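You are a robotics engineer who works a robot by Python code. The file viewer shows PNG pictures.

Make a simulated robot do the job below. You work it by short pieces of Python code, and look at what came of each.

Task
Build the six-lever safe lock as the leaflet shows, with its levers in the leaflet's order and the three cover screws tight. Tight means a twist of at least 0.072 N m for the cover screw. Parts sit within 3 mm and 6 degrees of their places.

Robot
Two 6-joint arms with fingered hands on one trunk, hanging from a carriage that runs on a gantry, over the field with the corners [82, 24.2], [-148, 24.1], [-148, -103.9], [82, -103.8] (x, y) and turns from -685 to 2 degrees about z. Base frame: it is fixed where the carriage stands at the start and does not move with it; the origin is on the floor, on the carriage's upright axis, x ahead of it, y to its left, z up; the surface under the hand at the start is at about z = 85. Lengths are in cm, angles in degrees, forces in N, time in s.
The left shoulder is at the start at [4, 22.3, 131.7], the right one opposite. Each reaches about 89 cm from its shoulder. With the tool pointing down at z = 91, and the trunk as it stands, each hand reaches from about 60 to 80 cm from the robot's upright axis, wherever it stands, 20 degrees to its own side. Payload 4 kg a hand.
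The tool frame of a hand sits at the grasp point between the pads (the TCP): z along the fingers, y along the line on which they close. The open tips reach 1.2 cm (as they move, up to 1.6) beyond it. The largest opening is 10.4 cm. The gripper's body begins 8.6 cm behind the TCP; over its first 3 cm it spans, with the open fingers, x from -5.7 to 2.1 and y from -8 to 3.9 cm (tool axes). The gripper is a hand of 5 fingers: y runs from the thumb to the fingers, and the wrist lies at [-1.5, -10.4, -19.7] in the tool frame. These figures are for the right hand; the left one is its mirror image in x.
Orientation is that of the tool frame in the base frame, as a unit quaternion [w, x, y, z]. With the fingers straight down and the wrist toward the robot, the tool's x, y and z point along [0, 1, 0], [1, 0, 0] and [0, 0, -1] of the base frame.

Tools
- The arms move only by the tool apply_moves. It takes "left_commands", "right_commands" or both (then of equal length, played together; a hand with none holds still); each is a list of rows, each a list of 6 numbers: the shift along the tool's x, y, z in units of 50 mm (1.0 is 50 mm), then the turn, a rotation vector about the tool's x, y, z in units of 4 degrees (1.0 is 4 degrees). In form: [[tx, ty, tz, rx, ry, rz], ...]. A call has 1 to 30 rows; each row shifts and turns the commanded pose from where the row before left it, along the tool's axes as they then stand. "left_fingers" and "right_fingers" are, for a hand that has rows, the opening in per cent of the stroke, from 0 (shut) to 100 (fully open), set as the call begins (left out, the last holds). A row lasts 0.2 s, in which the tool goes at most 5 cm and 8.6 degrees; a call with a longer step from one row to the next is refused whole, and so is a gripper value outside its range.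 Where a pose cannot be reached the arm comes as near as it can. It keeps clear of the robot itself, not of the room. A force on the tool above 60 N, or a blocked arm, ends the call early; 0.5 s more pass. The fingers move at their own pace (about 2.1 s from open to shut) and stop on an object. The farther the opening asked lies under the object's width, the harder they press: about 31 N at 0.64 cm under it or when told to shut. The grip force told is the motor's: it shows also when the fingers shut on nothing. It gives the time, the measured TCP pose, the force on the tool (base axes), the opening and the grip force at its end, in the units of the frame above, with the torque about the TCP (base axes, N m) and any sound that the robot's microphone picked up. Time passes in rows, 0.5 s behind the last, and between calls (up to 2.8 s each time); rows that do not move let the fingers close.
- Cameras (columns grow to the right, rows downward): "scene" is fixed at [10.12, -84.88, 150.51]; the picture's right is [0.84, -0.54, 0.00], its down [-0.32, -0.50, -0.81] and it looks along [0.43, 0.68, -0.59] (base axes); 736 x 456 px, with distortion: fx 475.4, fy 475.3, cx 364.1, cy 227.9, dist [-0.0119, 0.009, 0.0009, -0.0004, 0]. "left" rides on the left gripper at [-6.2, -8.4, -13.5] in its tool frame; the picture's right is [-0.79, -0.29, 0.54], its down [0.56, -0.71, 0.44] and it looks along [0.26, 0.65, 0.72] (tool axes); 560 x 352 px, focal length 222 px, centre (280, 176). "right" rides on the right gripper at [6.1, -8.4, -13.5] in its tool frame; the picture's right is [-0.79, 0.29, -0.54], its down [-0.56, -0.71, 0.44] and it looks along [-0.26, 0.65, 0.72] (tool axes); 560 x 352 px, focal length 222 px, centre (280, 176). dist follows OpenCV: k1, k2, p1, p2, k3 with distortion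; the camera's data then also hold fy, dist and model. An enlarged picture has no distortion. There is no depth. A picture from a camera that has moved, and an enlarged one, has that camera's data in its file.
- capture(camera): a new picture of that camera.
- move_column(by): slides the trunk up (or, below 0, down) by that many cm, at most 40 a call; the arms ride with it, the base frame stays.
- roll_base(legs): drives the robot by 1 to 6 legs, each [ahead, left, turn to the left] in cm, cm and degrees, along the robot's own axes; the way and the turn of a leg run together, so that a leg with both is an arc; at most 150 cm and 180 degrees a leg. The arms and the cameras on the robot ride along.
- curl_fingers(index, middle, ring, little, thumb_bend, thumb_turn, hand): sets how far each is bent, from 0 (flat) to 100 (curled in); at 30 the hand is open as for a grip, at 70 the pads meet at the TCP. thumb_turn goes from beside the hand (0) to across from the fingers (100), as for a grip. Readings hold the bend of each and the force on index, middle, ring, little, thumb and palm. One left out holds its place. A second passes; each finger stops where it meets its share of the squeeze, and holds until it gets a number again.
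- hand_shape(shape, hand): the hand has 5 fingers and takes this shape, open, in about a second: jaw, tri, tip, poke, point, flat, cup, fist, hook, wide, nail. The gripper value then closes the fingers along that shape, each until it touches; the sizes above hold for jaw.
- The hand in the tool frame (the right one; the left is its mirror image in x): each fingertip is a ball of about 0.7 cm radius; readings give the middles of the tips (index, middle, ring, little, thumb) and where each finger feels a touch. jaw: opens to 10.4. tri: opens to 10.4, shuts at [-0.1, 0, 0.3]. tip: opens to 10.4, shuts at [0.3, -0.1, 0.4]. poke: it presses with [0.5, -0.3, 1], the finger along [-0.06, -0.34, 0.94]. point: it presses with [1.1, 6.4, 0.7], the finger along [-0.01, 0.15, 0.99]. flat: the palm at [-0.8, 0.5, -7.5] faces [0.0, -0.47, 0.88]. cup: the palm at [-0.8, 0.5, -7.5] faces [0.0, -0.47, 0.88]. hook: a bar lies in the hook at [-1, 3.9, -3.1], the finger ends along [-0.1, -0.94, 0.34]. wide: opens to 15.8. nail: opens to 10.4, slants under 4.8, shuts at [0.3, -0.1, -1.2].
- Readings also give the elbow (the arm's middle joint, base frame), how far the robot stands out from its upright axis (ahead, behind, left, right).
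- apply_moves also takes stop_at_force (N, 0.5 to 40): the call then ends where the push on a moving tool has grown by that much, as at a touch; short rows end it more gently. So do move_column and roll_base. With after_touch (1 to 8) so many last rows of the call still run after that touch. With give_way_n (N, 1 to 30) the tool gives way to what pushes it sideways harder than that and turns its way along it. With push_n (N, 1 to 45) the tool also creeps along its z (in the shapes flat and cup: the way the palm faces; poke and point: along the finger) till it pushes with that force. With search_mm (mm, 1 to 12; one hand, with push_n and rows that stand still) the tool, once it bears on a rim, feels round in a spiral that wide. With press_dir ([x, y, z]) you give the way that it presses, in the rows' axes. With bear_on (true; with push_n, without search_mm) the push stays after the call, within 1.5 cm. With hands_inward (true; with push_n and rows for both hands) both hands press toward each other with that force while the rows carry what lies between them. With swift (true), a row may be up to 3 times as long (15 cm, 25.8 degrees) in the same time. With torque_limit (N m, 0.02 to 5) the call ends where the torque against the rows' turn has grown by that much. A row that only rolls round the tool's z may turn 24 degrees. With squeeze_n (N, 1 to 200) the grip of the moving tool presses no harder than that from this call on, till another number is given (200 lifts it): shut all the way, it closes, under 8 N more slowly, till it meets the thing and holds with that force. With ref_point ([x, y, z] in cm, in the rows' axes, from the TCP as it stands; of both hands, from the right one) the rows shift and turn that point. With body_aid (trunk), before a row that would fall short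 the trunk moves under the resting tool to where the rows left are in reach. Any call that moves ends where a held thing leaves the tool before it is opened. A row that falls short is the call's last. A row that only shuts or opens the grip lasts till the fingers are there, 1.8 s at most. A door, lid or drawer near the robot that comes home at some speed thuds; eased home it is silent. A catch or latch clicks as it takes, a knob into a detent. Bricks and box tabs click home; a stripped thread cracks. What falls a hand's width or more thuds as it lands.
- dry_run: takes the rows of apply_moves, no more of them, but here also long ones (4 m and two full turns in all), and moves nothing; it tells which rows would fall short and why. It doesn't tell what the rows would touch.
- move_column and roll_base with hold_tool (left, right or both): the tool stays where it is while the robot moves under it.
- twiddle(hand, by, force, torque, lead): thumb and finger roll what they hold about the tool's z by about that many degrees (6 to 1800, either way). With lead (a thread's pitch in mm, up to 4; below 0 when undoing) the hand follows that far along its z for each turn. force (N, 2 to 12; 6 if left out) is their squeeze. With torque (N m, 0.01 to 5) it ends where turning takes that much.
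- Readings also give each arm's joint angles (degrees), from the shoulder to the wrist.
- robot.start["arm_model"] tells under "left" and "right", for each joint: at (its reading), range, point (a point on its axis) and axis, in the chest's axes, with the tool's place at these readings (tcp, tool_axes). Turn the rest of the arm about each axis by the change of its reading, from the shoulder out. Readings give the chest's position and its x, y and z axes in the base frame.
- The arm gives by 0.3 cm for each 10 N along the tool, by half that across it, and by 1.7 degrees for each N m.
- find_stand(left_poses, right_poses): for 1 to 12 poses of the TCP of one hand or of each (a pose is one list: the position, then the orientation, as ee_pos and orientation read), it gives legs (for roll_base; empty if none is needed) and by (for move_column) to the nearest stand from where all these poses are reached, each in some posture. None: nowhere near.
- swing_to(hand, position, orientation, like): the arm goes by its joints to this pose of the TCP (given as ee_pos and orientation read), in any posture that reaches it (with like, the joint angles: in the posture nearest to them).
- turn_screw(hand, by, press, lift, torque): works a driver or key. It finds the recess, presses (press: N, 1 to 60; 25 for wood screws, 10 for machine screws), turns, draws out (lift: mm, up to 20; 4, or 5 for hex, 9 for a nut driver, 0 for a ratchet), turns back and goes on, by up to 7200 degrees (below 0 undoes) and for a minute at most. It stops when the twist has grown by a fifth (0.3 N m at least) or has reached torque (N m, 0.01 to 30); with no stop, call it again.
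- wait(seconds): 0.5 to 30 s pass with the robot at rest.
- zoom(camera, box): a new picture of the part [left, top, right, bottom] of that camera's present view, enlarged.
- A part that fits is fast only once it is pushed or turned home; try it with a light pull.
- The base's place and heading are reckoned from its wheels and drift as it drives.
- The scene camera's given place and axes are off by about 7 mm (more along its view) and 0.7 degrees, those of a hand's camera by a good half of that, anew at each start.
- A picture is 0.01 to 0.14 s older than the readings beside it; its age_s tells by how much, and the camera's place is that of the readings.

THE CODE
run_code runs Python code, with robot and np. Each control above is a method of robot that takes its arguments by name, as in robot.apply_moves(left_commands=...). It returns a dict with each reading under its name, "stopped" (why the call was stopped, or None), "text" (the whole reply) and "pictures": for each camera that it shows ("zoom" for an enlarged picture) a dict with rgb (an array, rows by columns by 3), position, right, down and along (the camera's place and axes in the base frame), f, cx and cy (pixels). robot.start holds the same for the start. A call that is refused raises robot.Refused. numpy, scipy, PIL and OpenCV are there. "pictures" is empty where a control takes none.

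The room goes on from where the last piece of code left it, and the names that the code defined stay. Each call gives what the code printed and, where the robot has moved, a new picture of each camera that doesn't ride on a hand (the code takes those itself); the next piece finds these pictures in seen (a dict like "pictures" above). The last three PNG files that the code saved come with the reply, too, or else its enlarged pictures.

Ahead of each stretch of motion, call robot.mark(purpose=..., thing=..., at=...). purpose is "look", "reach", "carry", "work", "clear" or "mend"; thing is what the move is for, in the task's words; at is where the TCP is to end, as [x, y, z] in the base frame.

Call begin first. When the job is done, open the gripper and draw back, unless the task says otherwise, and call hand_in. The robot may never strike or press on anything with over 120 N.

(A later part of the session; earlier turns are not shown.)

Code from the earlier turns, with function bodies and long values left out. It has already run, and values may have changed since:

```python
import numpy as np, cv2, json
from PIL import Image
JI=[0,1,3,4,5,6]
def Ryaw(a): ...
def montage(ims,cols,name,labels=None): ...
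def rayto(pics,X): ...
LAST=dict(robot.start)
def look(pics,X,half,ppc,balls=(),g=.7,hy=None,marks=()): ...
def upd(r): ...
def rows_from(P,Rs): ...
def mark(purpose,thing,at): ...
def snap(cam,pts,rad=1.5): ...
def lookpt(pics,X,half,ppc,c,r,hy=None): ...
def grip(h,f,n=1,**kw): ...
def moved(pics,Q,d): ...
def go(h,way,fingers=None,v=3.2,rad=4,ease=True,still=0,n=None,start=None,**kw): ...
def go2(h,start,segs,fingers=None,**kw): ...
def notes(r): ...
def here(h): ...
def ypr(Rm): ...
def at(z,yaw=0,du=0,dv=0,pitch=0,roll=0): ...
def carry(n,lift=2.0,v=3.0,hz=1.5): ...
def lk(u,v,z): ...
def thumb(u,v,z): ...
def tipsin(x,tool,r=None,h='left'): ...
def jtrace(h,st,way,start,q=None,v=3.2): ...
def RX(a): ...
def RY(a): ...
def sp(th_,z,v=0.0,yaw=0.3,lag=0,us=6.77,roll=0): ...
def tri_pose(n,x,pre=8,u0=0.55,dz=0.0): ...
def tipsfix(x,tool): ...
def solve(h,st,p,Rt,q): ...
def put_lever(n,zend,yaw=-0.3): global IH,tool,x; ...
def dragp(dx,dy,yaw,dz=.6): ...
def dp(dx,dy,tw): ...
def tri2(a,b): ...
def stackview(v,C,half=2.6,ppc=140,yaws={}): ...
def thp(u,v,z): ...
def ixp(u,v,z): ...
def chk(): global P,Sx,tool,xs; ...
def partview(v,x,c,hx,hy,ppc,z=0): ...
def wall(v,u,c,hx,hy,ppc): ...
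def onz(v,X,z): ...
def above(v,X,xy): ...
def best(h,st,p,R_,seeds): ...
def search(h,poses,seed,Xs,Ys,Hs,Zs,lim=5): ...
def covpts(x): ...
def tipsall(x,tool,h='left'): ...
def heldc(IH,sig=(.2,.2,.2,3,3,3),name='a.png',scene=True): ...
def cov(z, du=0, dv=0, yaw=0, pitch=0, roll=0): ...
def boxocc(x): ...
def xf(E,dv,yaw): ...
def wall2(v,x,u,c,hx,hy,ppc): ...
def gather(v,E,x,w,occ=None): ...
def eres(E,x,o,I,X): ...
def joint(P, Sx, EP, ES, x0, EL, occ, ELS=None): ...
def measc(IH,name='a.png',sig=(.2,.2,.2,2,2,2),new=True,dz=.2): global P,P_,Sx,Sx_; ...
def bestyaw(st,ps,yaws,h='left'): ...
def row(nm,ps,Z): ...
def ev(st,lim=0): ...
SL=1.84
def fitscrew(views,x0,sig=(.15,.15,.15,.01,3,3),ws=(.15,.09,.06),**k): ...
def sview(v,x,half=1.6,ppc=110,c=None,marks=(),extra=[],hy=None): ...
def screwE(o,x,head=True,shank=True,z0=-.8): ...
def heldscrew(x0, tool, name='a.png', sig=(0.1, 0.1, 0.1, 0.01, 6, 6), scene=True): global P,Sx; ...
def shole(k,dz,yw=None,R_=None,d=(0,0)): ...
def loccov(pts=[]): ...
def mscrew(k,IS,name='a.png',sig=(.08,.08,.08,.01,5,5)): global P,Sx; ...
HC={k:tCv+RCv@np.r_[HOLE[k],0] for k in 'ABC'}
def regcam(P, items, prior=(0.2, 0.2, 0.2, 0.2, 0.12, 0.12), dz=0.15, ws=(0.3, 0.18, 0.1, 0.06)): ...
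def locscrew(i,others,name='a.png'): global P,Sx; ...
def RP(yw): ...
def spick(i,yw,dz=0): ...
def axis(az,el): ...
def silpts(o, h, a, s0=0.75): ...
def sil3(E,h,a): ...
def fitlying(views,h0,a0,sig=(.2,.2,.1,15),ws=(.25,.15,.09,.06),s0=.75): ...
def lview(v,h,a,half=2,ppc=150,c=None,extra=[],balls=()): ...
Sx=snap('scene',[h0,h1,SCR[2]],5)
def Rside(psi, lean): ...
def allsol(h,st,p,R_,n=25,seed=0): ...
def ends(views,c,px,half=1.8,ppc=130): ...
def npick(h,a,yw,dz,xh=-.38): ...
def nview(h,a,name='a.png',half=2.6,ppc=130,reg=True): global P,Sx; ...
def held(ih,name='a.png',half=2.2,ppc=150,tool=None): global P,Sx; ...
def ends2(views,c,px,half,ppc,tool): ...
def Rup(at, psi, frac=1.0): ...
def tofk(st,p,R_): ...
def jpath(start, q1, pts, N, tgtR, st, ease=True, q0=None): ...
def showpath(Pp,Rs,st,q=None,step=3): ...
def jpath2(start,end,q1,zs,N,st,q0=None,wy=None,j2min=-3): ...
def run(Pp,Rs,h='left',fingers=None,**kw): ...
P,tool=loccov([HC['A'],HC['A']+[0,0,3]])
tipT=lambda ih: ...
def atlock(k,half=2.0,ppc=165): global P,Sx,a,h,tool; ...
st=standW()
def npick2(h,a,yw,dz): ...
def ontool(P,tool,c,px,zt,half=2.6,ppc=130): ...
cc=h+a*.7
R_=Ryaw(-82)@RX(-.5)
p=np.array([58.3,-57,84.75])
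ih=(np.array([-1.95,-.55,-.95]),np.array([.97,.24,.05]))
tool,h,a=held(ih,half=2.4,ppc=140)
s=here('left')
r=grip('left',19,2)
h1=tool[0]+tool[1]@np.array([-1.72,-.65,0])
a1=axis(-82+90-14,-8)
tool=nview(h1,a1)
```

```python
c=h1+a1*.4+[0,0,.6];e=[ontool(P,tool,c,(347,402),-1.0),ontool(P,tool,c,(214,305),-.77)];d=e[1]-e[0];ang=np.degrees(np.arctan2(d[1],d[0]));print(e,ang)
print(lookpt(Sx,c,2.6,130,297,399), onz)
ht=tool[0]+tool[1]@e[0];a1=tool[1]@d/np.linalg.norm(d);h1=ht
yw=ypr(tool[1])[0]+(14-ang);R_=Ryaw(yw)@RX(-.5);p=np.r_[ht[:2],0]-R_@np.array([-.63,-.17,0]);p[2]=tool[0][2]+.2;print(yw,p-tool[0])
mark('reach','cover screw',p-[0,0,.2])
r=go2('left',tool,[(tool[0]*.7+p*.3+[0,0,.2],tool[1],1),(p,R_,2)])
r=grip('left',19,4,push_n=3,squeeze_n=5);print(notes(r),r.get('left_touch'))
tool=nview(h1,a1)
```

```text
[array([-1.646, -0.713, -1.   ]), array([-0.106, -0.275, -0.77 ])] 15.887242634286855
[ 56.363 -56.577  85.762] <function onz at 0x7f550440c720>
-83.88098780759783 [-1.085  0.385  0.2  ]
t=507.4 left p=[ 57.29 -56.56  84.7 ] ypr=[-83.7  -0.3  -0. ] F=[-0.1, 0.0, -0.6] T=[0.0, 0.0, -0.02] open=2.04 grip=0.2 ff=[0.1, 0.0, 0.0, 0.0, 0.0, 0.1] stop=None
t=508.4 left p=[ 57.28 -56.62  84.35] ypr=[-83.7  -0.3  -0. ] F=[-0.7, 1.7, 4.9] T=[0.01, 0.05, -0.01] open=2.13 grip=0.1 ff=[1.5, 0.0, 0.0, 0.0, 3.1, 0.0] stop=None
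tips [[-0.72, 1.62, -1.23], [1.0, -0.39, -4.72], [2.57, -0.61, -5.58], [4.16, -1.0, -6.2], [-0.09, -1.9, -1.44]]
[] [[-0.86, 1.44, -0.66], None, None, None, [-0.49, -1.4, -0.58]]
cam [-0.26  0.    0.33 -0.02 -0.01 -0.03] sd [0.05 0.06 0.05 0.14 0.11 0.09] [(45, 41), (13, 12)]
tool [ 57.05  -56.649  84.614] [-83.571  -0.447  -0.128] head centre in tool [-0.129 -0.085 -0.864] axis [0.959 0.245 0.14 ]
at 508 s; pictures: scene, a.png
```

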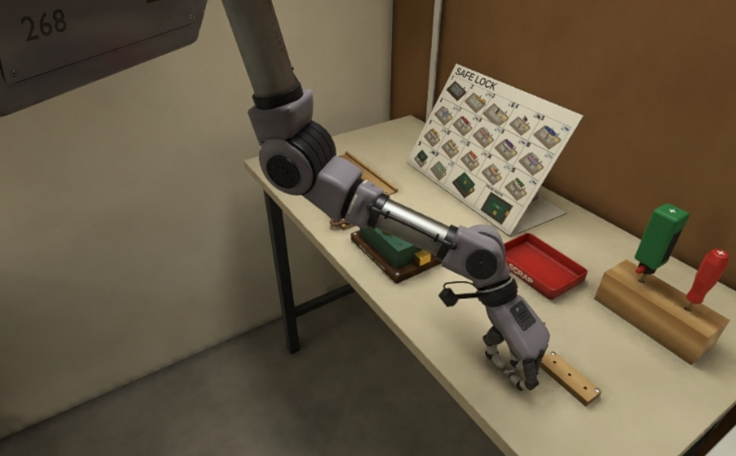

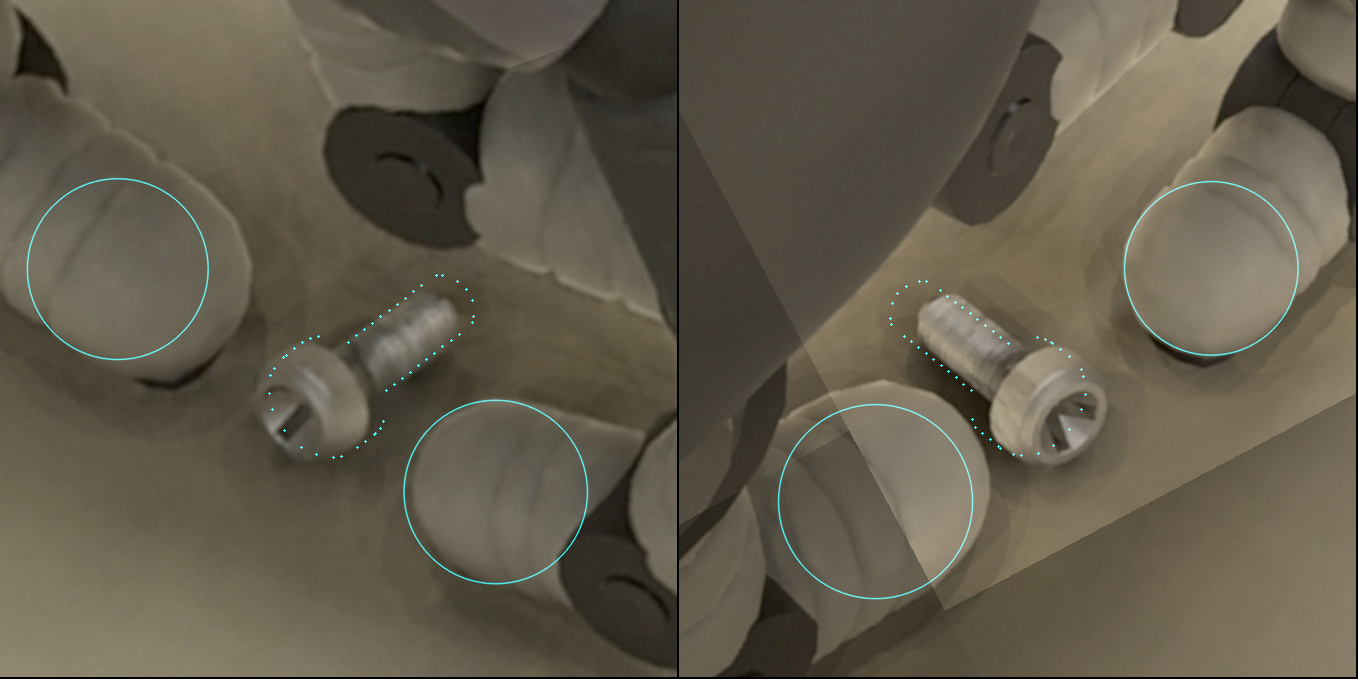

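```python
c=h1+a1*.4+[0,0,.6]
def stations(e0,e1,bi,bt):
    a=(e1-e0)/np.linalg.norm(e1-e0);o=[]
    for b,sg in((bi,1),(bt,-1)):
        b=np.array(b,float);b[1]=e0[1]+.08+sg*1.1;o.append(round(float((b-e0)@a),2))
    return o,np.degrees(np.arctan2(a[1],a[0])).round(1)
e=[ontool(P,tool,c,(393,422),-1.07),ontool(P,tool,c,(264,319),-.84)];bi=ontool(P,tool,c,(532,268),-1.25);bt=ontool(P,tool,c,(204,489),-1.42);print(e,bi,bt,stations(*e,bi,bt))
print('first',stations(np.array([-.8,-.17,-1.09]),np.array([.78,.18,-.86]),[-.71,0,-1.2],[-.11,0,-1.44]),'second',stations(np.array([-.788,-.222,-1.04]),np.array([.792,.142,-.81]),[-.66,0,-1.2],[-.07,0,-1.4]))
```

```text
[array([-0.655, -0.228, -1.07 ]), array([ 0.916,  0.186, -0.84 ])] [-0.731  1.603 -1.25 ] [-0.058 -1.77  -1.42 ] ([0.2, 0.27], np.float64(14.8))
first ([0.32, 0.4], np.float64(12.5)) second ([0.36, 0.42], np.float64(13.0))
at 508 s; pictures: none, as the robot has not moved
```

```python
mark('work','cover screw',[57.25,-56.62,84.45])
r=grip('left',0,5,push_n=3,squeeze_n=5);print(notes(r),r.get('left_touch'))
ih=(np.array([-.66,-.35,-1.05]),np.array([.96,.25,.14]));tool,h,a=held(ih,half=1.6,ppc=210)
```

```text
t=509.9 left p=[ 57.23 -56.61  84.36] ypr=[-83.7  -0.3  -0. ] F=[0.2, -0.6, 1.0] T=[-0.02, 0.03, -0.01] open=0.48 grip=4.9 ff=[3.7, 0.0, 0.0, 0.1, 3.5, 0.0] stop=None
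tips [[-0.65, 0.59, -1.19], [1.0, -0.41, -5.21], [2.57, -0.72, -5.95], [4.22, -0.92, -6.57], [-0.1, -1.21, -1.33]]
[] [[-0.48, 0.28, -1.08], None, None, None, [-0.28, -0.66, -1.06]]
at 510 s; pictures: scene, a.png
```

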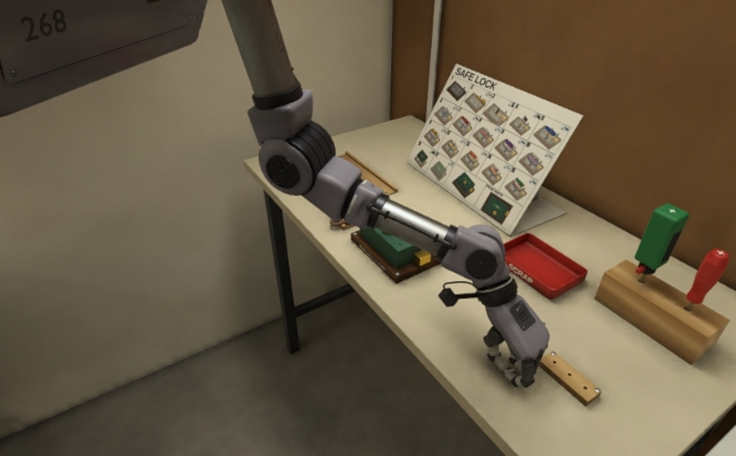

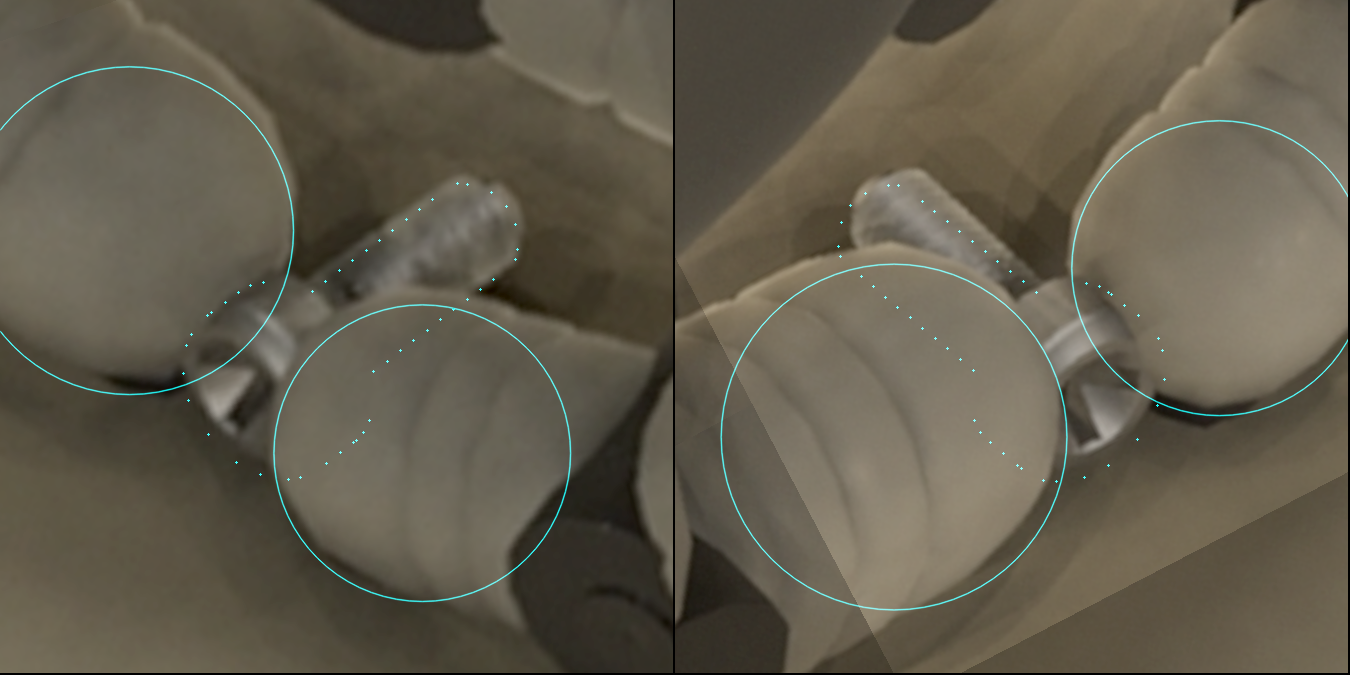

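```python
mark('carry','cover screw',[57.25,-56.62,87.3])
s=here('left');r=go2('left',s,[(s[0]+[0,0,.4],s[1],1),(s[0]+[0,0,2.8],s[1],3)]);print(r['left_fingertips'],r.get('left_touch'))
ih=(np.array([-.64,-.38,-1.0]),np.array([.94,.29,.18]));tool,h,a=held(ih,half=1.6,ppc=210);PH0=(P,tool,Sx)
```

```text
t=511.1 left p=[ 57.24 -56.66  87.1 ] ypr=[-83.7  -0.3  -0. ] F=[0.1, 0.3, 0.4] T=[-0.02, -0.01, -0.02] open=0.31 grip=5.8 ff=[4.4, 0.0, 0.0, 0.1, 3.6, 0.0] stop=None
[[-0.65, 0.59, -1.19], [1.06, -0.31, -5.76], [2.72, -0.5, -6.39], [4.23, -0.78, -6.9], [0.0, -1.04, -1.38]] [[-0.31, 0.24, -0.92], None, None, None, [-0.18, -0.59, -1.05]]
at 511 s; pictures: scene, a.png
```

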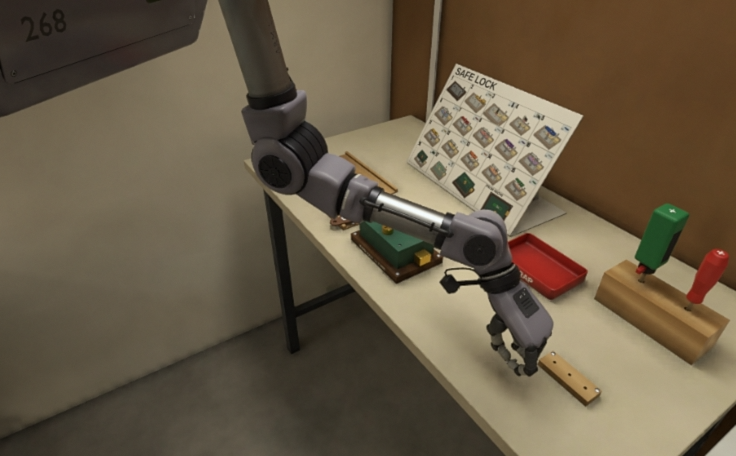

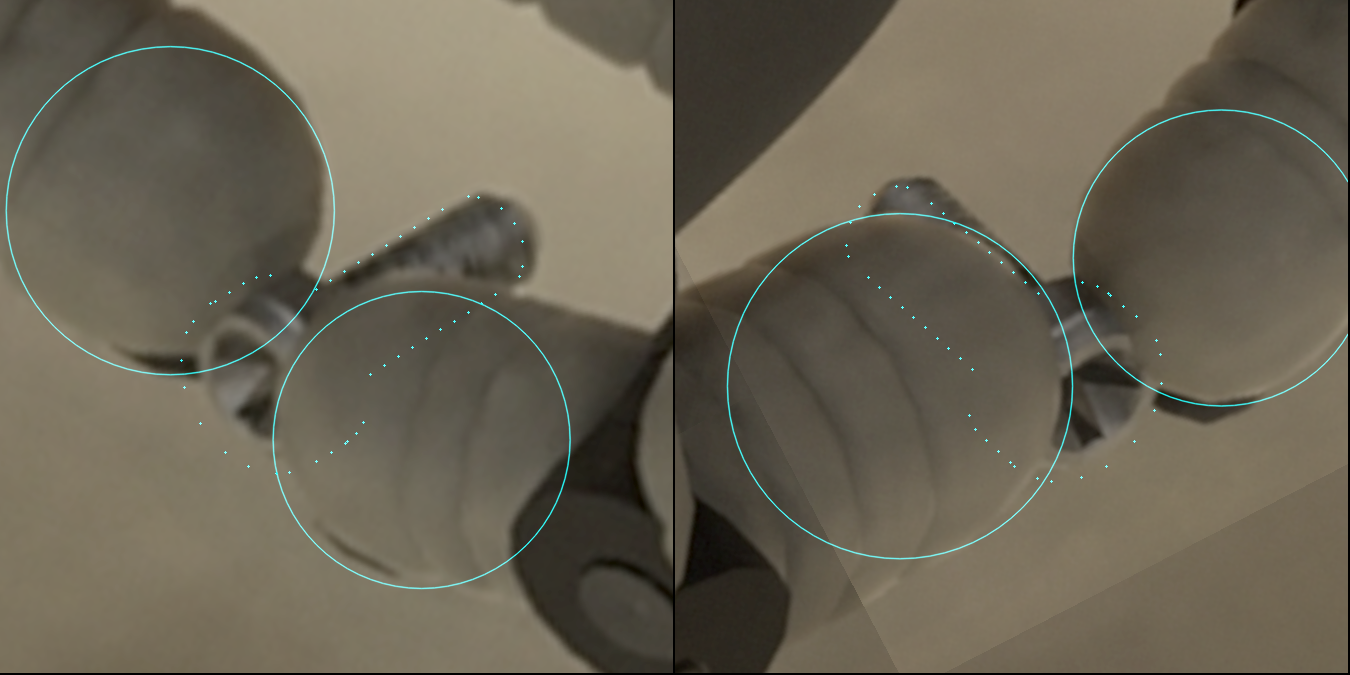

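```python
e0,ax=ends2((Sx,P),h+a*.7,[((250,400),(490,259)),((420,397),(240,228))],1.6,210,tool)
ih=(e0,ax);s=here('left');q0=np.array(LAST['left_joint angles'])[JI]
R_=Rup(ih[1],20,.9);pT=HC['B']+[-.4,-.1,1.5]-R_@tipT(ih)
qT,m=solve('left',st,pT,R_,np.array([-12,-5,66,-58,-94,-132.]));print(qT,m,solve('left',st,pT-[0,0,2],R_,qT))
Pp,Rs=jpath2(s,(pT,R_),qT,[(.2,92),(.5,97.5),(.8,98)],27,st);showpath(Pp,Rs,st,step=2)
print(robot.dry_run(left_commands=rows_from(Pp,Rs))['text'][:300])
```

```text
[-0.591 -0.325 -0.989] [0.02 0.02]
[ 0.906  0.212 -0.702] [0.01 0.01]
1.615765273438854 [0.926 0.332 0.178]
[  -9.947   -4.857   60.147  -65.321  -96.087 -126.204] 5.143066407284232 (array([  -7.55 ,   -4.621,   53.386,  -64.652,  -94.268, -122.211]), np.float64(5.379082064422348))
max step 2.124024854045288 6.685458288643281
0 [ 57.2 -56.7  87.2] [  3.   3.  76.  26. -48. -40.] 13 low [ 62.2 -49.3  90.1] wrist [ 57. -46. 107.] cam [ 50. -49. 101.]
2 [ 57.1 -54.5  88.4] [  1.   2.  82.  21. -55. -42.] 12 low [ 54.6 -59.3  90.9] wrist [ 57. -46. 109.] cam [ 50. -47. 102.]
4 [ 57.  -50.8  90.4] [ -2.   2.  89.  13. -66. -48.] 12 low [ 53.7 -55.4  91.9] wrist [ 56. -45. 112.] cam [ 50. -45. 104.]
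6 [ 57.1 -46.9  92.1] [ -4.   1.  94.   6. -75. -55.] 11 low [ 53.  -51.2  92.6] wrist [ 55. -45. 114.] cam [ 50. -42. 107.]
8 [ 57.4 -43.2  94. ] [ -5.   1.  98.  -0. -83. -64.] 11 low [ 52.6 -46.7  93.6] wrist [ 55. -44. 116.] cam [ 50. -39. 109.]
10 [ 57.7 -39.6  95.7] [ -7.   0. 101.  -7. -90. -74.] 10 low [ 52.5 -42.2  94.7] wrist [ 54. -44. 117.] cam [ 50. -37. 111.]
12 [ 58.1 -36.3  97.1] [ -8.  -1. 101. -14. -95. -85.] 9 low [ 58.  -44.   95.5] wrist [ 53. -43. 118.] cam [ 50. -35. 112.]
14 [ 58.5 -33.3  97.6] [ -9.  -1.  99. -21. -97. -94.] 9 low [ 57.3 -40.6  94.7] wrist [ 52. -43. 117.] cam [ 51. -34. 113.]
16 [ 58.8 -30.8  97.8] [ -11.   -2.   96.  -29.  -98. -103.] 8 low [ 56.6 -37.2  93.7] wrist [ 51. -42. 115.] cam [ 51. -33. 113.]
18 [ 59.  -28.8  97.9] [ -12.   -3.   92.  -36.  -98. -111.] 7 low [ 55.9 -34.   92.8] wrist [ 50. -42. 113.] cam [ 51. -32. 113.]
20 [ 59.  -27.2  98. ] [ -13.   -3.   88.  -44.  -97. -118.] 7 low [ 55.3 -31.1  92.1] wrist [ 48. -42. 111.] cam [ 51. -32. 112.]
22 [ 58.8 -26.2  97.8] [ -13.   -4.   82.  -52.  -97. -123.] 6 low [ 54.6 -28.4  91.5] wrist [ 47. -42. 108.] cam [ 50. -33. 111.]
24 [ 58.3 -25.6  96.5] [ -12.   -4.   73.  -59.  -96. -126.] 6 low [ 53.7 -26.3  90. ] wrist [ 45. -42. 104.] cam [ 50. -34. 109.]
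26 [ 57.7 -25.4  94.9] [ -10.   -5.   62.  -64.  -96. -126.] 5 low [ 52.9 -24.8  88.6] wrist [ 44. -42. 101.] cam [ 49. -35. 106.]
27 [ 57.6 -25.5  94.5] [ -10.   -5.   60.  -65.  -96. -126.] 5 low [ 52.8 -24.5  88.3] wrist [ 43. -42. 100.] cam [ 49. -35. 105.]
every row is in reach
left fingertips at the last pose, as now bent (base frame): [[56.5, -25.0, 95.2], [52.5, -27.9, 94.8], [51.9, -28.9, 93.4], [51.4, -29.8, 92.1], [56.9, -26.8, 95.2]]
at 511 s; pictures: scene
```

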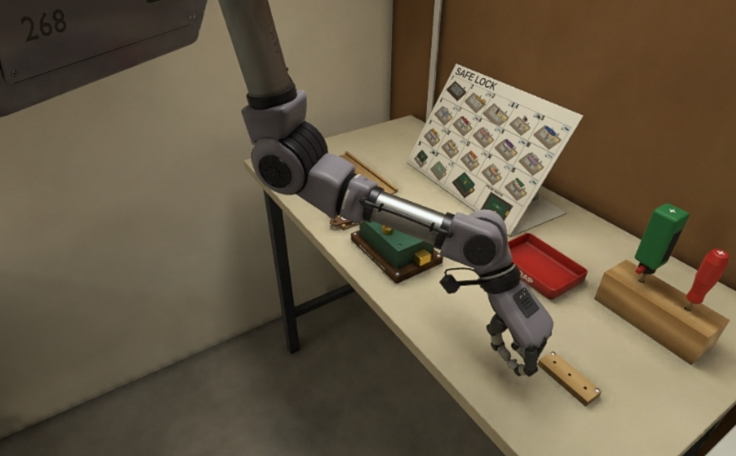

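```python
b=np.interp(np.arange(28),[0,12,18,22,25,27],[0,0,.8,1,.5,0]);Pp=Pp+b[:,None]*[-1.5,-.6,0]
mark('carry','cover screw',HC['B']+[0,0,-.4]-R_@tipT(ih))
r=run(Pp,Rs);print(r['left_fingertips'],r['left_touch'],r['left_joint angles'])
atlock('B',2.2,150)
Sx2=snap('scene',[HC['B']+[-3,0,0]],8);Image.fromarray(look(Sx2,HC['B']+[-3,0,0],9,45)).save('b.png')
def toolview(P,tool,half=1.6,ppc=260,c=np.array([0,-.1,-.8])):
    # hand-camera picture in the tool frame, the screw's nominal axis pointing down
    Q=Rup(np.array([.92,.33,.2]),0)@tool[1].T;Pm=moved(P,Q,-Q@tool[0]);return Pm,Rup(np.array([.92,.33,.2]),0)
ims=[]
for Pv,tv in((PH0[0],PH0[1]),(P,tool)):
    Pm,Rr=toolview(Pv,tv);ims.append(lview(Pm,Rr@ih[0],Rr@ih[1],1.3,250,c=Rr@np.array([0,-.1,-.8])))
montage(ims,2,'c.png')
```

```text
t=516.8 left p=[ 57.76 -25.38  94.54] ypr=[113.2  17.5 -78.8] F=[-0.5, -0.1, 0.2] T=[-0.01, -0.01, 0.0] open=0.02 grip=4.7 ff=[4.6, 0.0, 0.0, 0.0, 4.8, 0.0] stop=None
[[-0.57, 0.42, -1.16], [1.06, -0.31, -5.76], [2.72, -0.5, -6.39], [4.23, -0.78, -6.9], [-0.1, -0.88, -1.32]] [[-0.52, 0.08, -0.83], None, None, None, [-0.32, -0.6, -1.0]] [-10.1, -4.8, 0.0, 60.6, -65.2, -95.9, -126.8]
localise [-0.041  0.216 -0.117  0.102  0.031 -0.042] {'n': 182, 'inl': 164, 'med': 0.013, 'sd': array([0.02, 0.02, 0.02, 0.11, 0.07, 0.08])}
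tool [ 57.696 -25.49   94.704] tip-hole [-0.264 -0.14   1.681] axis [-0.017  0.026 -1.   ]
at 517 s; pictures: scene, a.png, b.png, c.png
```

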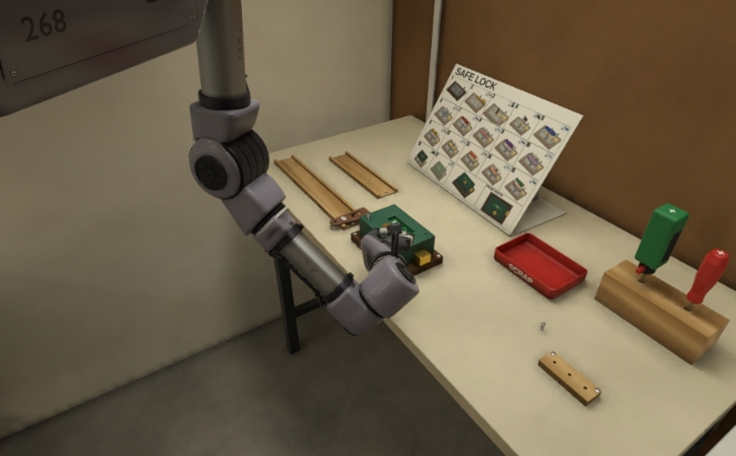

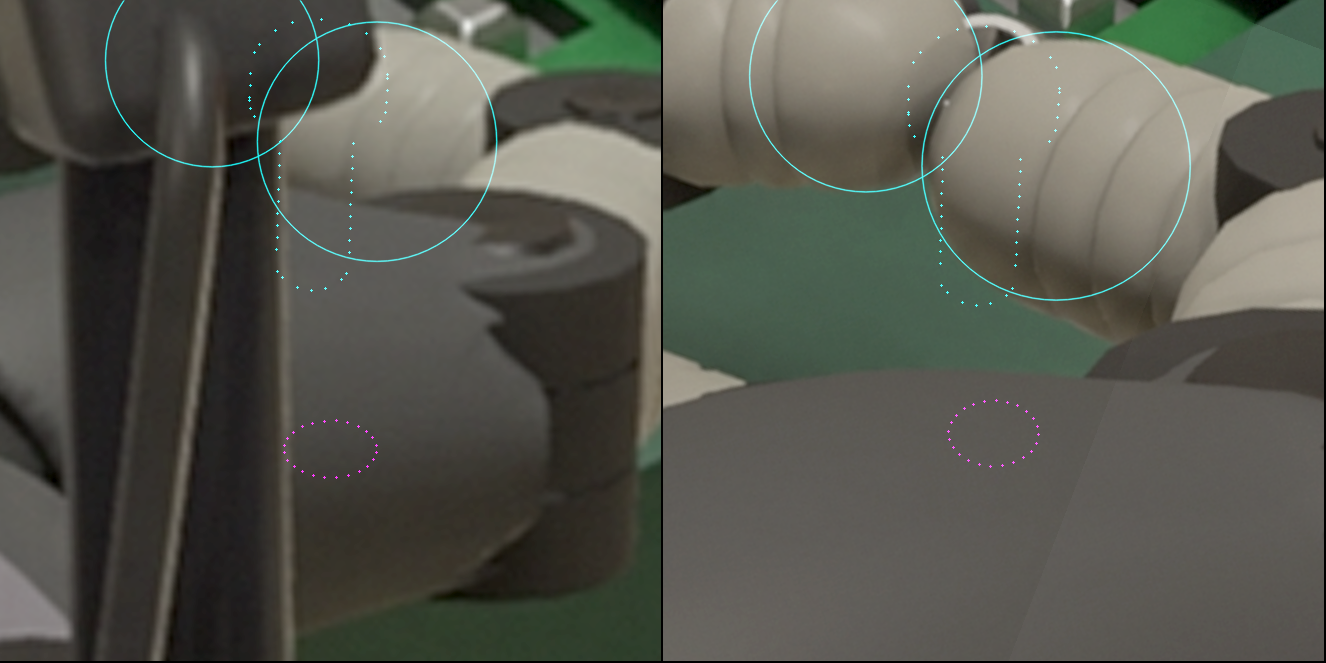

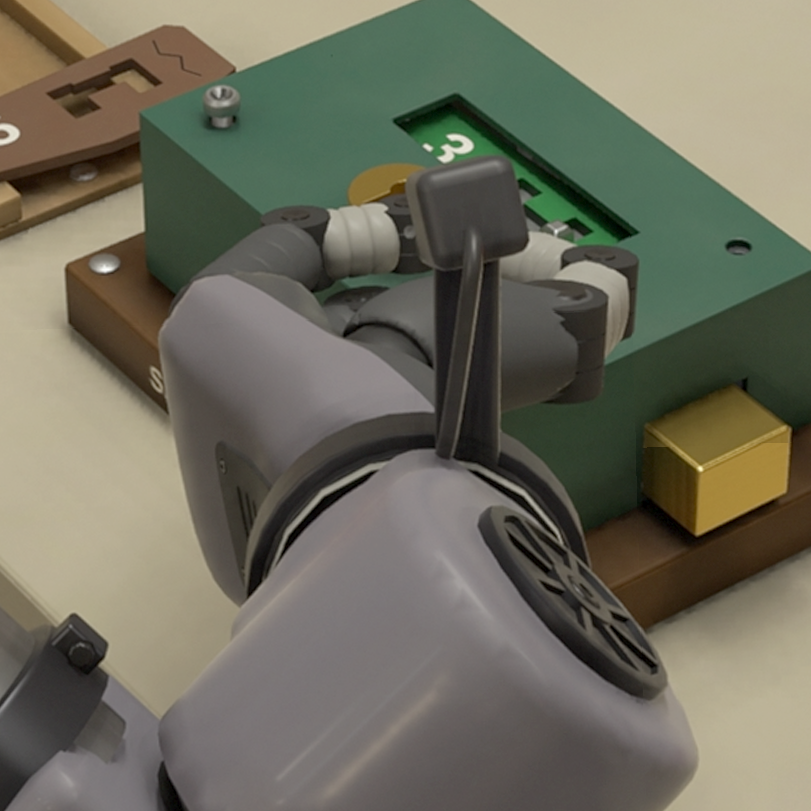

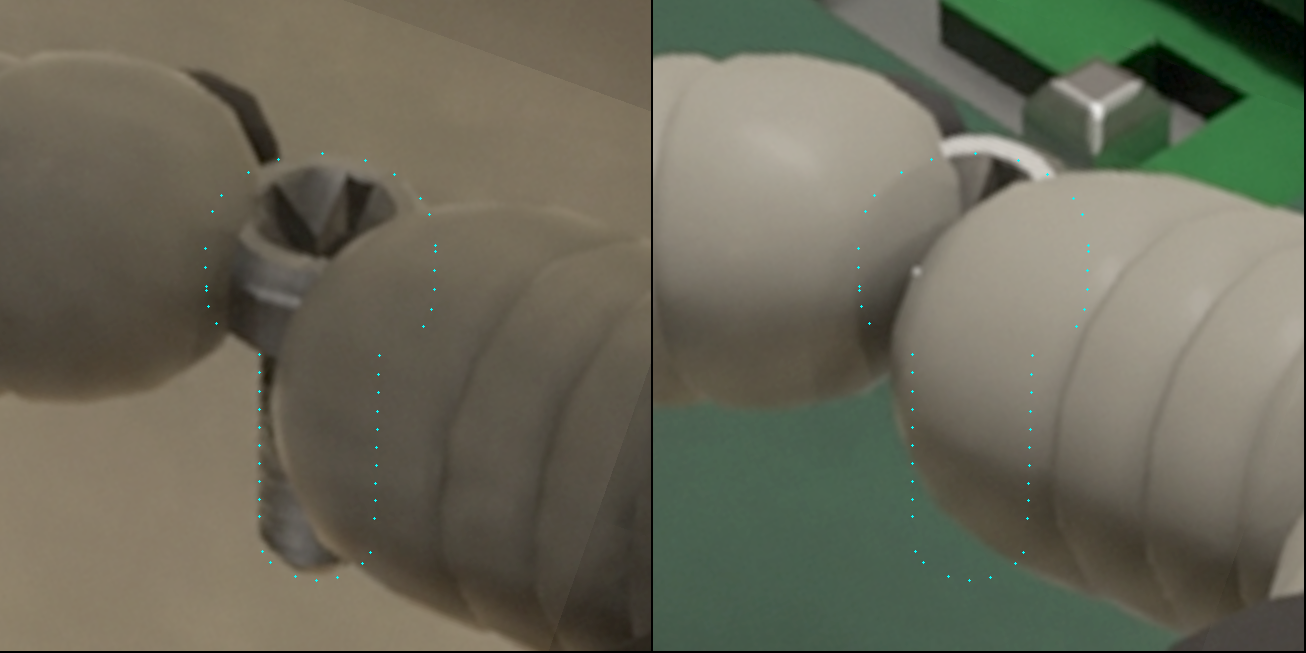

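```python
ih=(np.array([-.6,-.3,-.65]),np.array([.9,.35,.26])/np.linalg.norm([.9,.35,.26]))
sB=tool;tp=tool[0]+tool[1]@tipT(ih)
def side(psi,tip):
    R_=Rup(ih[1],psi,.9);return np.array(tip)-R_@tipT(ih),R_
segs=[(*side(12,tp+[-1.6,0,.6]),2),(*side(-20,tp+[-4.5,0,1.3]),4),(*side(-46,tp+[-5,0,1.3]),4)]
q=np.array(LAST['left_joint angles'])[JI]
for p,R_,n in segs:q,m=solve('left',st,p,R_,q);print(q.round(),round(m))
mark('look','cover screw',segs[-1][0])
r=go2('left',tool,segs);print(r['left_fingertips'],r['left_touch'])
P,tool=loccov([HC['B']+[-5,0,3]]);tool,h,a=held(ih,half=1.6,ppc=210,tool=tool)
Pm,Rr=toolview(P,tool);ims[0]=lview(Pm,Rr@ih[0],Rr@ih[1],1.3,250,c=Rr@np.array([0,-.1,-.8]));montage(ims[::-1],2,'c.png')
```

```text
[ -18.   -7.   72.  -68.  -90. -134.] 3
[ -37.   -5.   82.  -89.  -63. -134.] 5
[ -46.    6.   83. -105.  -45. -122.] 16
t=519.3 left p=[ 52.79 -25.82  95.75] ypr=[ 49.4  18.5 -73.9] F=[-0.2, -0.5, 0.4] T=[-0.01, 0.0, 0.0] open=0.02 grip=5.2 ff=[10.3, 0.0, 0.1, 0.1, 6.7, 0.0] stop=None
[[-0.57, 0.29, -1.16], [1.06, -0.31, -5.76], [2.72, -0.5, -6.39], [4.23, -0.78, -6.9], [0.04, -0.89, -1.39]] [[-0.53, 0.08, -0.86], None, None, None, [-0.16, -0.59, -1.02]]
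localise [-0.079  0.093 -0.201  0.101 -0.02   0.006] {'n': 199, 'inl': 174, 'med': 0.008, 'sd': array([0.02, 0.01, 0.02, 0.1 , 0.08, 0.07])}
at 519 s; pictures: scene, a.png, c.png
```

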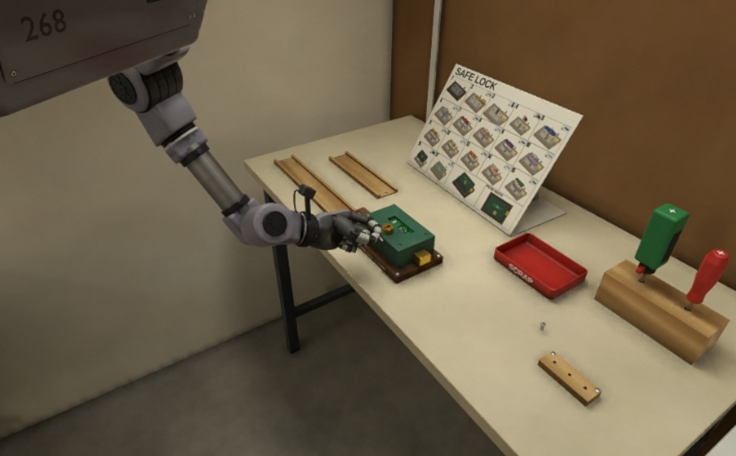

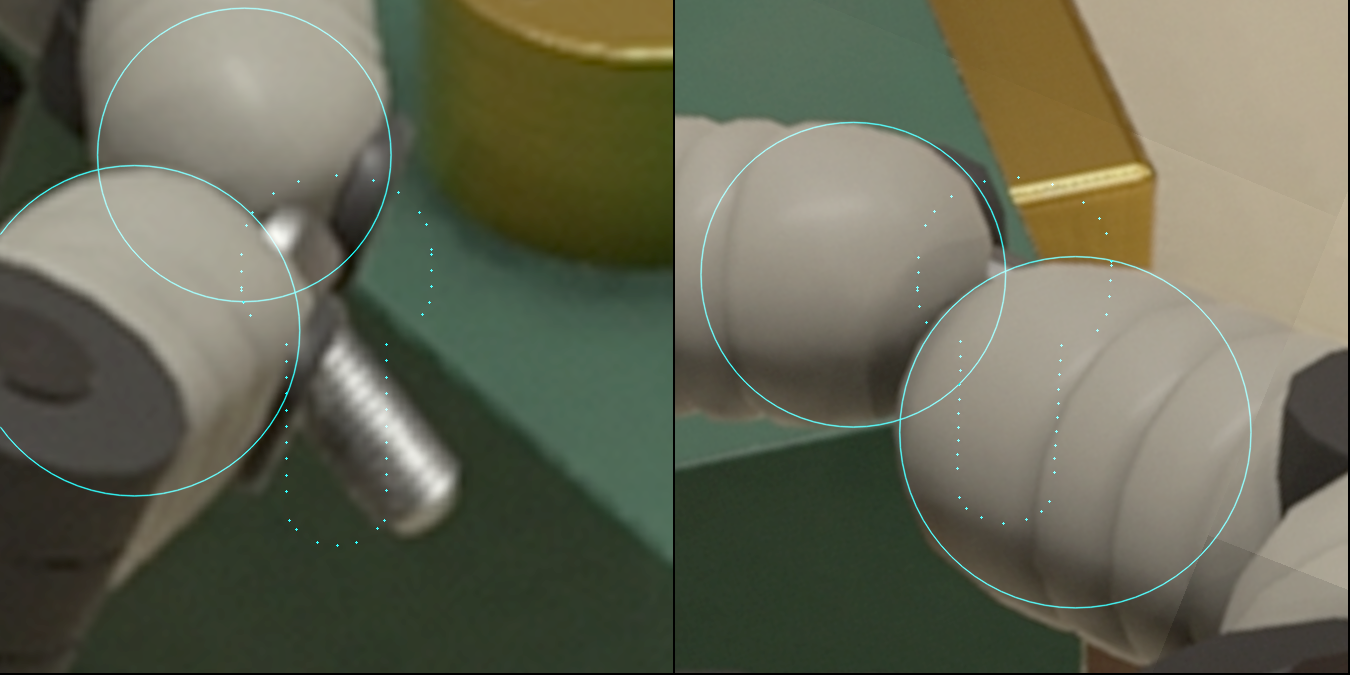

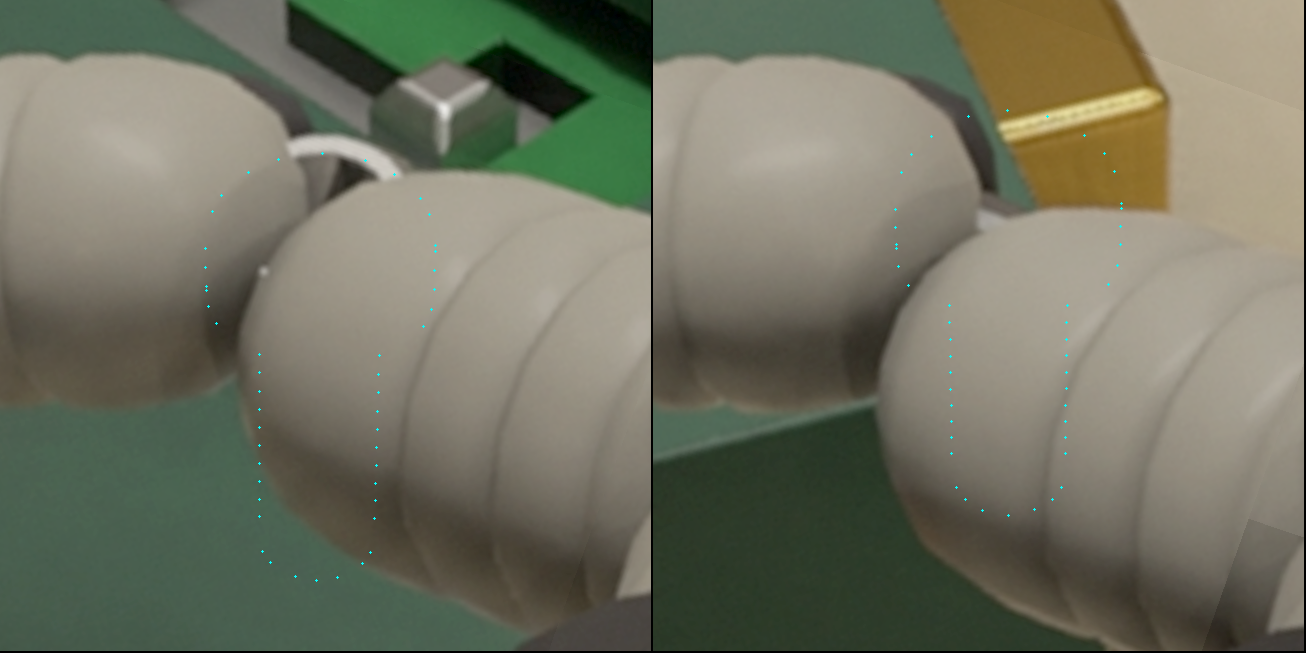

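```python
FM={'iP':(-.8,3.7,-3.5),'iD':(-.65,2.0,-1.6),'mP':(1.0,3.2,-3.9),'mD':(1.0,.4,-3.9),'rP':(2.8,3.0,-4.4),'rD':(2.7,.3,-4.6),'lP':(4.7,2.2,-5.3),'lD':(4.4,0,-5.3),'tI':(0,-3.1,-2.3),'tM':(0,-4.3,-5.2),'lM':(4.9,2.2,-9)}
Sx2=snap('scene',[tool[0]+[-2,2,-1]],7);C=tool[0]+[-2,2,-1]
Image.fromarray(look(Sx2,C,7,70,balls=[(tool[0]+tool[1]@np.array(v),.85) for v in FM.values()])).save('a.png')
cc=h+a*.7
RAY=[]
for px in((427,500),(345,385)):
    o,d=rayto(Sx,lookpt(Sx,cc,1.6,210,*px));o=(o-tool[0])@tool[1];d=d@tool[1];RAY.append((o,d));print(d,[(o+d*(y-o[1])/d[1]).round(2) for y in(-.2,0,.2,.4)])
```

```text
[0.33  0.944 0.02 ] [array([ 0.62, -0.2 ,  0.19]), array([0.69, 0.  , 0.2 ]), array([0.76, 0.2 , 0.2 ]), array([0.83, 0.4 , 0.21])]
[0.326 0.945 0.014] [array([ 0.2 , -0.2 , -0.35]), array([ 0.27,  0.  , -0.35]), array([ 0.34,  0.2 , -0.35]), array([ 0.41,  0.4 , -0.34])]
at 519 s; pictures: a.png
```

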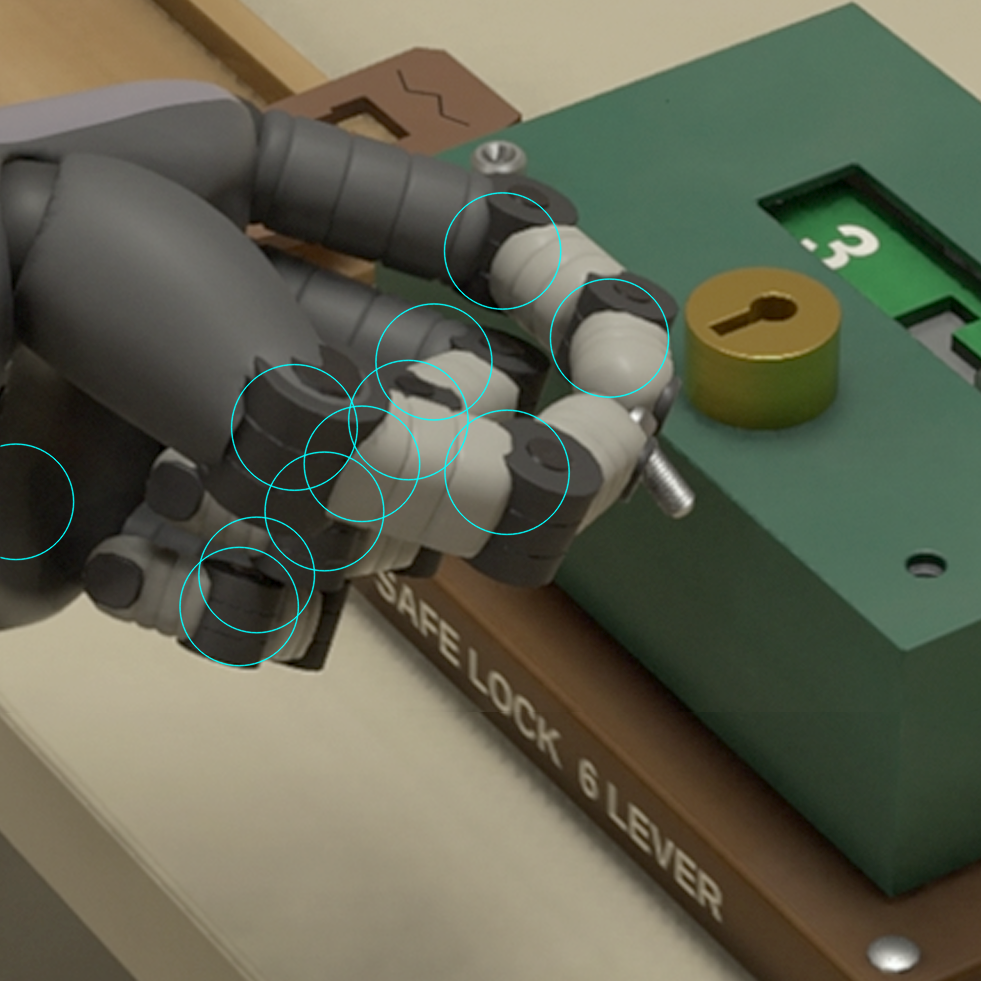

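```python
FM.update(mP=(1.1,3.0,-2.8),rP=(2.9,2.7,-3.2),lP=(4.8,2.2,-4.3),iP=(-.9,3.7,-3.2),iD=(-.7,2.1,-1.45),tI=(0,-3.0,-2.0),mD=(1.0,.4,-3.5),rD=(2.7,.3,-4.3))
aa=np.array([.63,.165,.755]);aa/=np.linalg.norm(aa);ih=(np.array([.68,-.03,.2])-SL*aa,aa)
def clear(p,R_):
    o={}
    for k,v in FM.items():
        W=p+R_@np.array(v);d=np.maximum(np.maximum(np.array([55.65,-27.2,85])-W,W-[65.2,-12.6,92.03]),0);d1=np.linalg.norm(d)
        d2=np.hypot(max(np.hypot(*(W[:2]-[57.7,-20.7]))-1.15,0),max(W[2]-93.45,0));o[k]=round(min(d1,d2)-.9,1)
    return sorted(o.items(),key=lambda a:a[1])[:4]
q=np.array(LAST['left_joint angles'])[JI]
for psi in(-60,-45,-30,-15,0,15):
    p,R_=side(psi,HC['B']+[0,0,-.45]);q2,m=solve('left',st,p,R_,q);o=(np.array([10.12,-84.88,150.5])-HC['B'])@R_
    print(psi,clear(p,R_),q2.round(),round(m),(o/np.linalg.norm(o)).round(2))
```

```text
-60 [('rP', np.float64(-0.9)), ('mP', np.float64(-0.8)), ('lP', np.float64(-0.3)), ('iD', np.float64(0.4))] [ -44.   13.   93.  -56.  -37. -172.] -9 [-0.43 -0.86 -0.28]
-45 [('mP', np.float64(-0.9)), ('rP', np.float64(-0.6)), ('iP', np.float64(0.3)), ('iD', np.float64(0.4))] [ -39.    6.   94.  -53.  -50. -172.] -9 [-0.27 -0.87 -0.41]
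-30 [('mP', np.float64(-0.1)), ('iP', np.float64(0.2)), ('rP', np.float64(0.3)), ('iD', np.float64(0.4))] [ -34.    2.   93.  -51.  -62. -172.] -9 [-0.12 -0.83 -0.54]
-15 [('iP', np.float64(0.3)), ('mP', np.float64(0.3)), ('iD', np.float64(0.4)), ('rP', np.float64(1.2))] [ -28.   -1.   91.  -49.  -75. -172.] -9 [ 0.01 -0.74 -0.67]
0 [('iD', np.float64(0.4)), ('iP', np.float64(0.8)), ('mP', np.float64(0.8)), ('mD', np.float64(1.5))] [ -21.   -1.   88.  -44.  -87. -172.] -9 [ 0.12 -0.61 -0.78]
15 [('iD', np.float64(0.4)), ('mP', np.float64(1.3)), ('mD', np.float64(1.5)), ('tI', np.float64(1.5))] [ -15.   -1.   84.  -37.  -98. -169.] 3 [ 0.19 -0.44 -0.88]
at 519 s; pictures: none, as the robot has not moved
```

```python
SC=np.array([10.12,-84.88,150.5])
CAPS=[((.04,-.89,-1.39),(0,-3,-2),.78),((-.45,-3,-2),(.45,-3,-2),.75),((0,-3,-2),(0,-4.3,-5.2),.9),((-.6,-4.3,-5.2),(.6,-4.3,-5.2),.9),((0,-4.4,-6.5),(-.3,-4.5,-10),1.6),((1.5,-6,-12),(1.5,-10.4,-19.7),3.9),((-.57,.3,-1.16),(-.7,2.1,-1.45),.72),((-.7,2.1,-1.45),(-.9,3.7,-3.2),.85),((1,.4,-3.5),(1,-.3,-5.8),.8),((2.7,.3,-4.3),(2.7,-.5,-6.4),.8)]
def vis(p,R_,X):
    o=(X-p)@R_;d=(SC-X)@R_;d/=np.linalg.norm(d);L=o+np.arange(.3,28,.1)[:,None]*d;m=[]
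    for a,b,rr in CAPS:
        a=np.array(a);b=np.array(b);t=np.clip((L-a)@(b-a)/((b-a)@(b-a)),0,1);m.append(np.linalg.norm(L-a-t[:,None]*(b-a),axis=1).min()-rr)
    return round(min(m),2),int(np.argmin(m))
def ax2(lean,sk):return np.array([np.sin(np.radians(lean))*np.cos(np.radians(sk)),np.sin(np.radians(sk)),np.cos(np.radians(lean))*np.cos(np.radians(sk))])
for psi in(-25,-10,0,10,20):
  for lean,sk in((35,12),(40,10),(40,20),(48,10),(48,20)):
    R_=Rup(ax2(lean,sk),psi);p=HC['B']+[0,0,-.3]-R_@tipT(ih)
    sol=[solve('left',np.array(s_),p,R_,q) for s_ in(st,[10.9,-32,-70,152],[4,-32,-70,152])]
    print(psi,lean,sk,clear(p,R_)[0],'vis',vis(p+[0,0,.4],R_,HC['B']+[0,0,.1]),[(round(m),round(q2[5])) for q2,m in sol])
```

```text
-25 35 12 ('iP', np.float64(0.2)) vis (np.float64(-0.29), 1) [(-9, -172), (-9, -172), (-9, -172)]
-25 40 10 ('iP', np.float64(0.3)) vis (np.float64(-0.68), 1) [(-9, -172), (-9, -172), (-9, -172)]
-25 40 20 ('iP', np.float64(-0.5)) vis (np.float64(-0.05), 1) [(-9, -172), (9, -163), (10, -162)]
-25 48 10 ('mP', np.float64(-0.1)) vis (np.float64(-0.65), 2) [(-9, -172), (9, -163), (8, -164)]
-25 48 20 ('iP', np.float64(-0.6)) vis (np.float64(-0.33), 1) [(1, -171), (15, -156), (16, -156)]
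-10 35 12 ('iP', np.float64(0.4)) vis (np.float64(0.27), 0) [(-9, -172), (4, -168), (5, -167)]
-10 40 10 ('iP', np.float64(0.4)) vis (np.float64(-0.0), 1) [(-9, -172), (4, -168), (5, -167)]
-10 40 20 ('iD', np.float64(0.1)) vis (np.float64(0.32), 0) [(0, -172), (16, -156), (17, -155)]
-10 48 10 ('mP', np.float64(0.3)) vis (np.float64(-0.43), 2) [(-9, -172), (11, -161), (11, -161)]
-10 48 20 ('iD', np.float64(0.1)) vis (np.float64(-0.05), 1) [(7, -165), (14, -152), (20, -152)]
0 35 12 ('iD', np.float64(0.4)) vis (np.float64(-0.51), 5) [(-9, -172), (11, -161), (11, -161)]
0 40 10 ('iD', np.float64(0.5)) vis (np.float64(-1.0), 5) [(-9, -172), (9, -163), (10, -162)]
0 40 20 ('iD', np.float64(0.1)) vis (np.float64(-0.45), 5) [(6, -166), (18, -150), (23, -149)]
0 48 10 ('iD', np.float64(0.5)) vis (np.float64(-0.71), 5) [(3, -169), (13, -157), (14, -158)]
0 48 20 ('iD', np.float64(0.1)) vis (np.float64(-0.67), 5) [(8, -160), (15, -147), (25, -147)]
10 35 12 ('iD', np.float64(0.4)) vis (np.float64(-0.78), 5) [(2, -170), (14, -154), (16, -154)]
10 40 10 ('iD', np.float64(0.5)) vis (np.float64(-1.97), 5) [(1, -171), (15, -156), (16, -156)]
10 40 20 ('iD', np.float64(0.1)) vis (np.float64(-1.11), 5) [(10, -159), (18, -143), (19, -142)]
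10 48 10 ('iD', np.float64(0.5)) vis (np.float64(-2.54), 5) [(7, -164), (14, -153), (19, -153)]
10 48 20 ('iD', np.float64(0.1)) vis (np.float64(-2.25), 5) [(8, -155), (16, -142), (21, -142)]
20 35 12 ('iD', np.float64(0.4)) vis (np.float64(-0.24), 5) [(9, -163), (9, -146), (11, -146)]
20 40 10 ('iD', np.float64(0.5)) vis (np.float64(-1.62), 5) [(8, -164), (9, -149), (11, -150)]
20 40 20 ('iD', np.float64(0.1)) vis (np.float64(-0.85), 5) [(11, -151), (12, -135), (14, -135)]
20 48 10 ('iD', np.float64(0.5)) vis (np.float64(-3.34), 5) [(8, -159), (11, -147), (13, -148)]
20 48 20 ('iD', np.float64(0.1)) vis (np.float64(-2.69), 5) [(9, -149), (13, -135), (15, -136)]
at 519 s; pictures: none, as the robot has not moved
```

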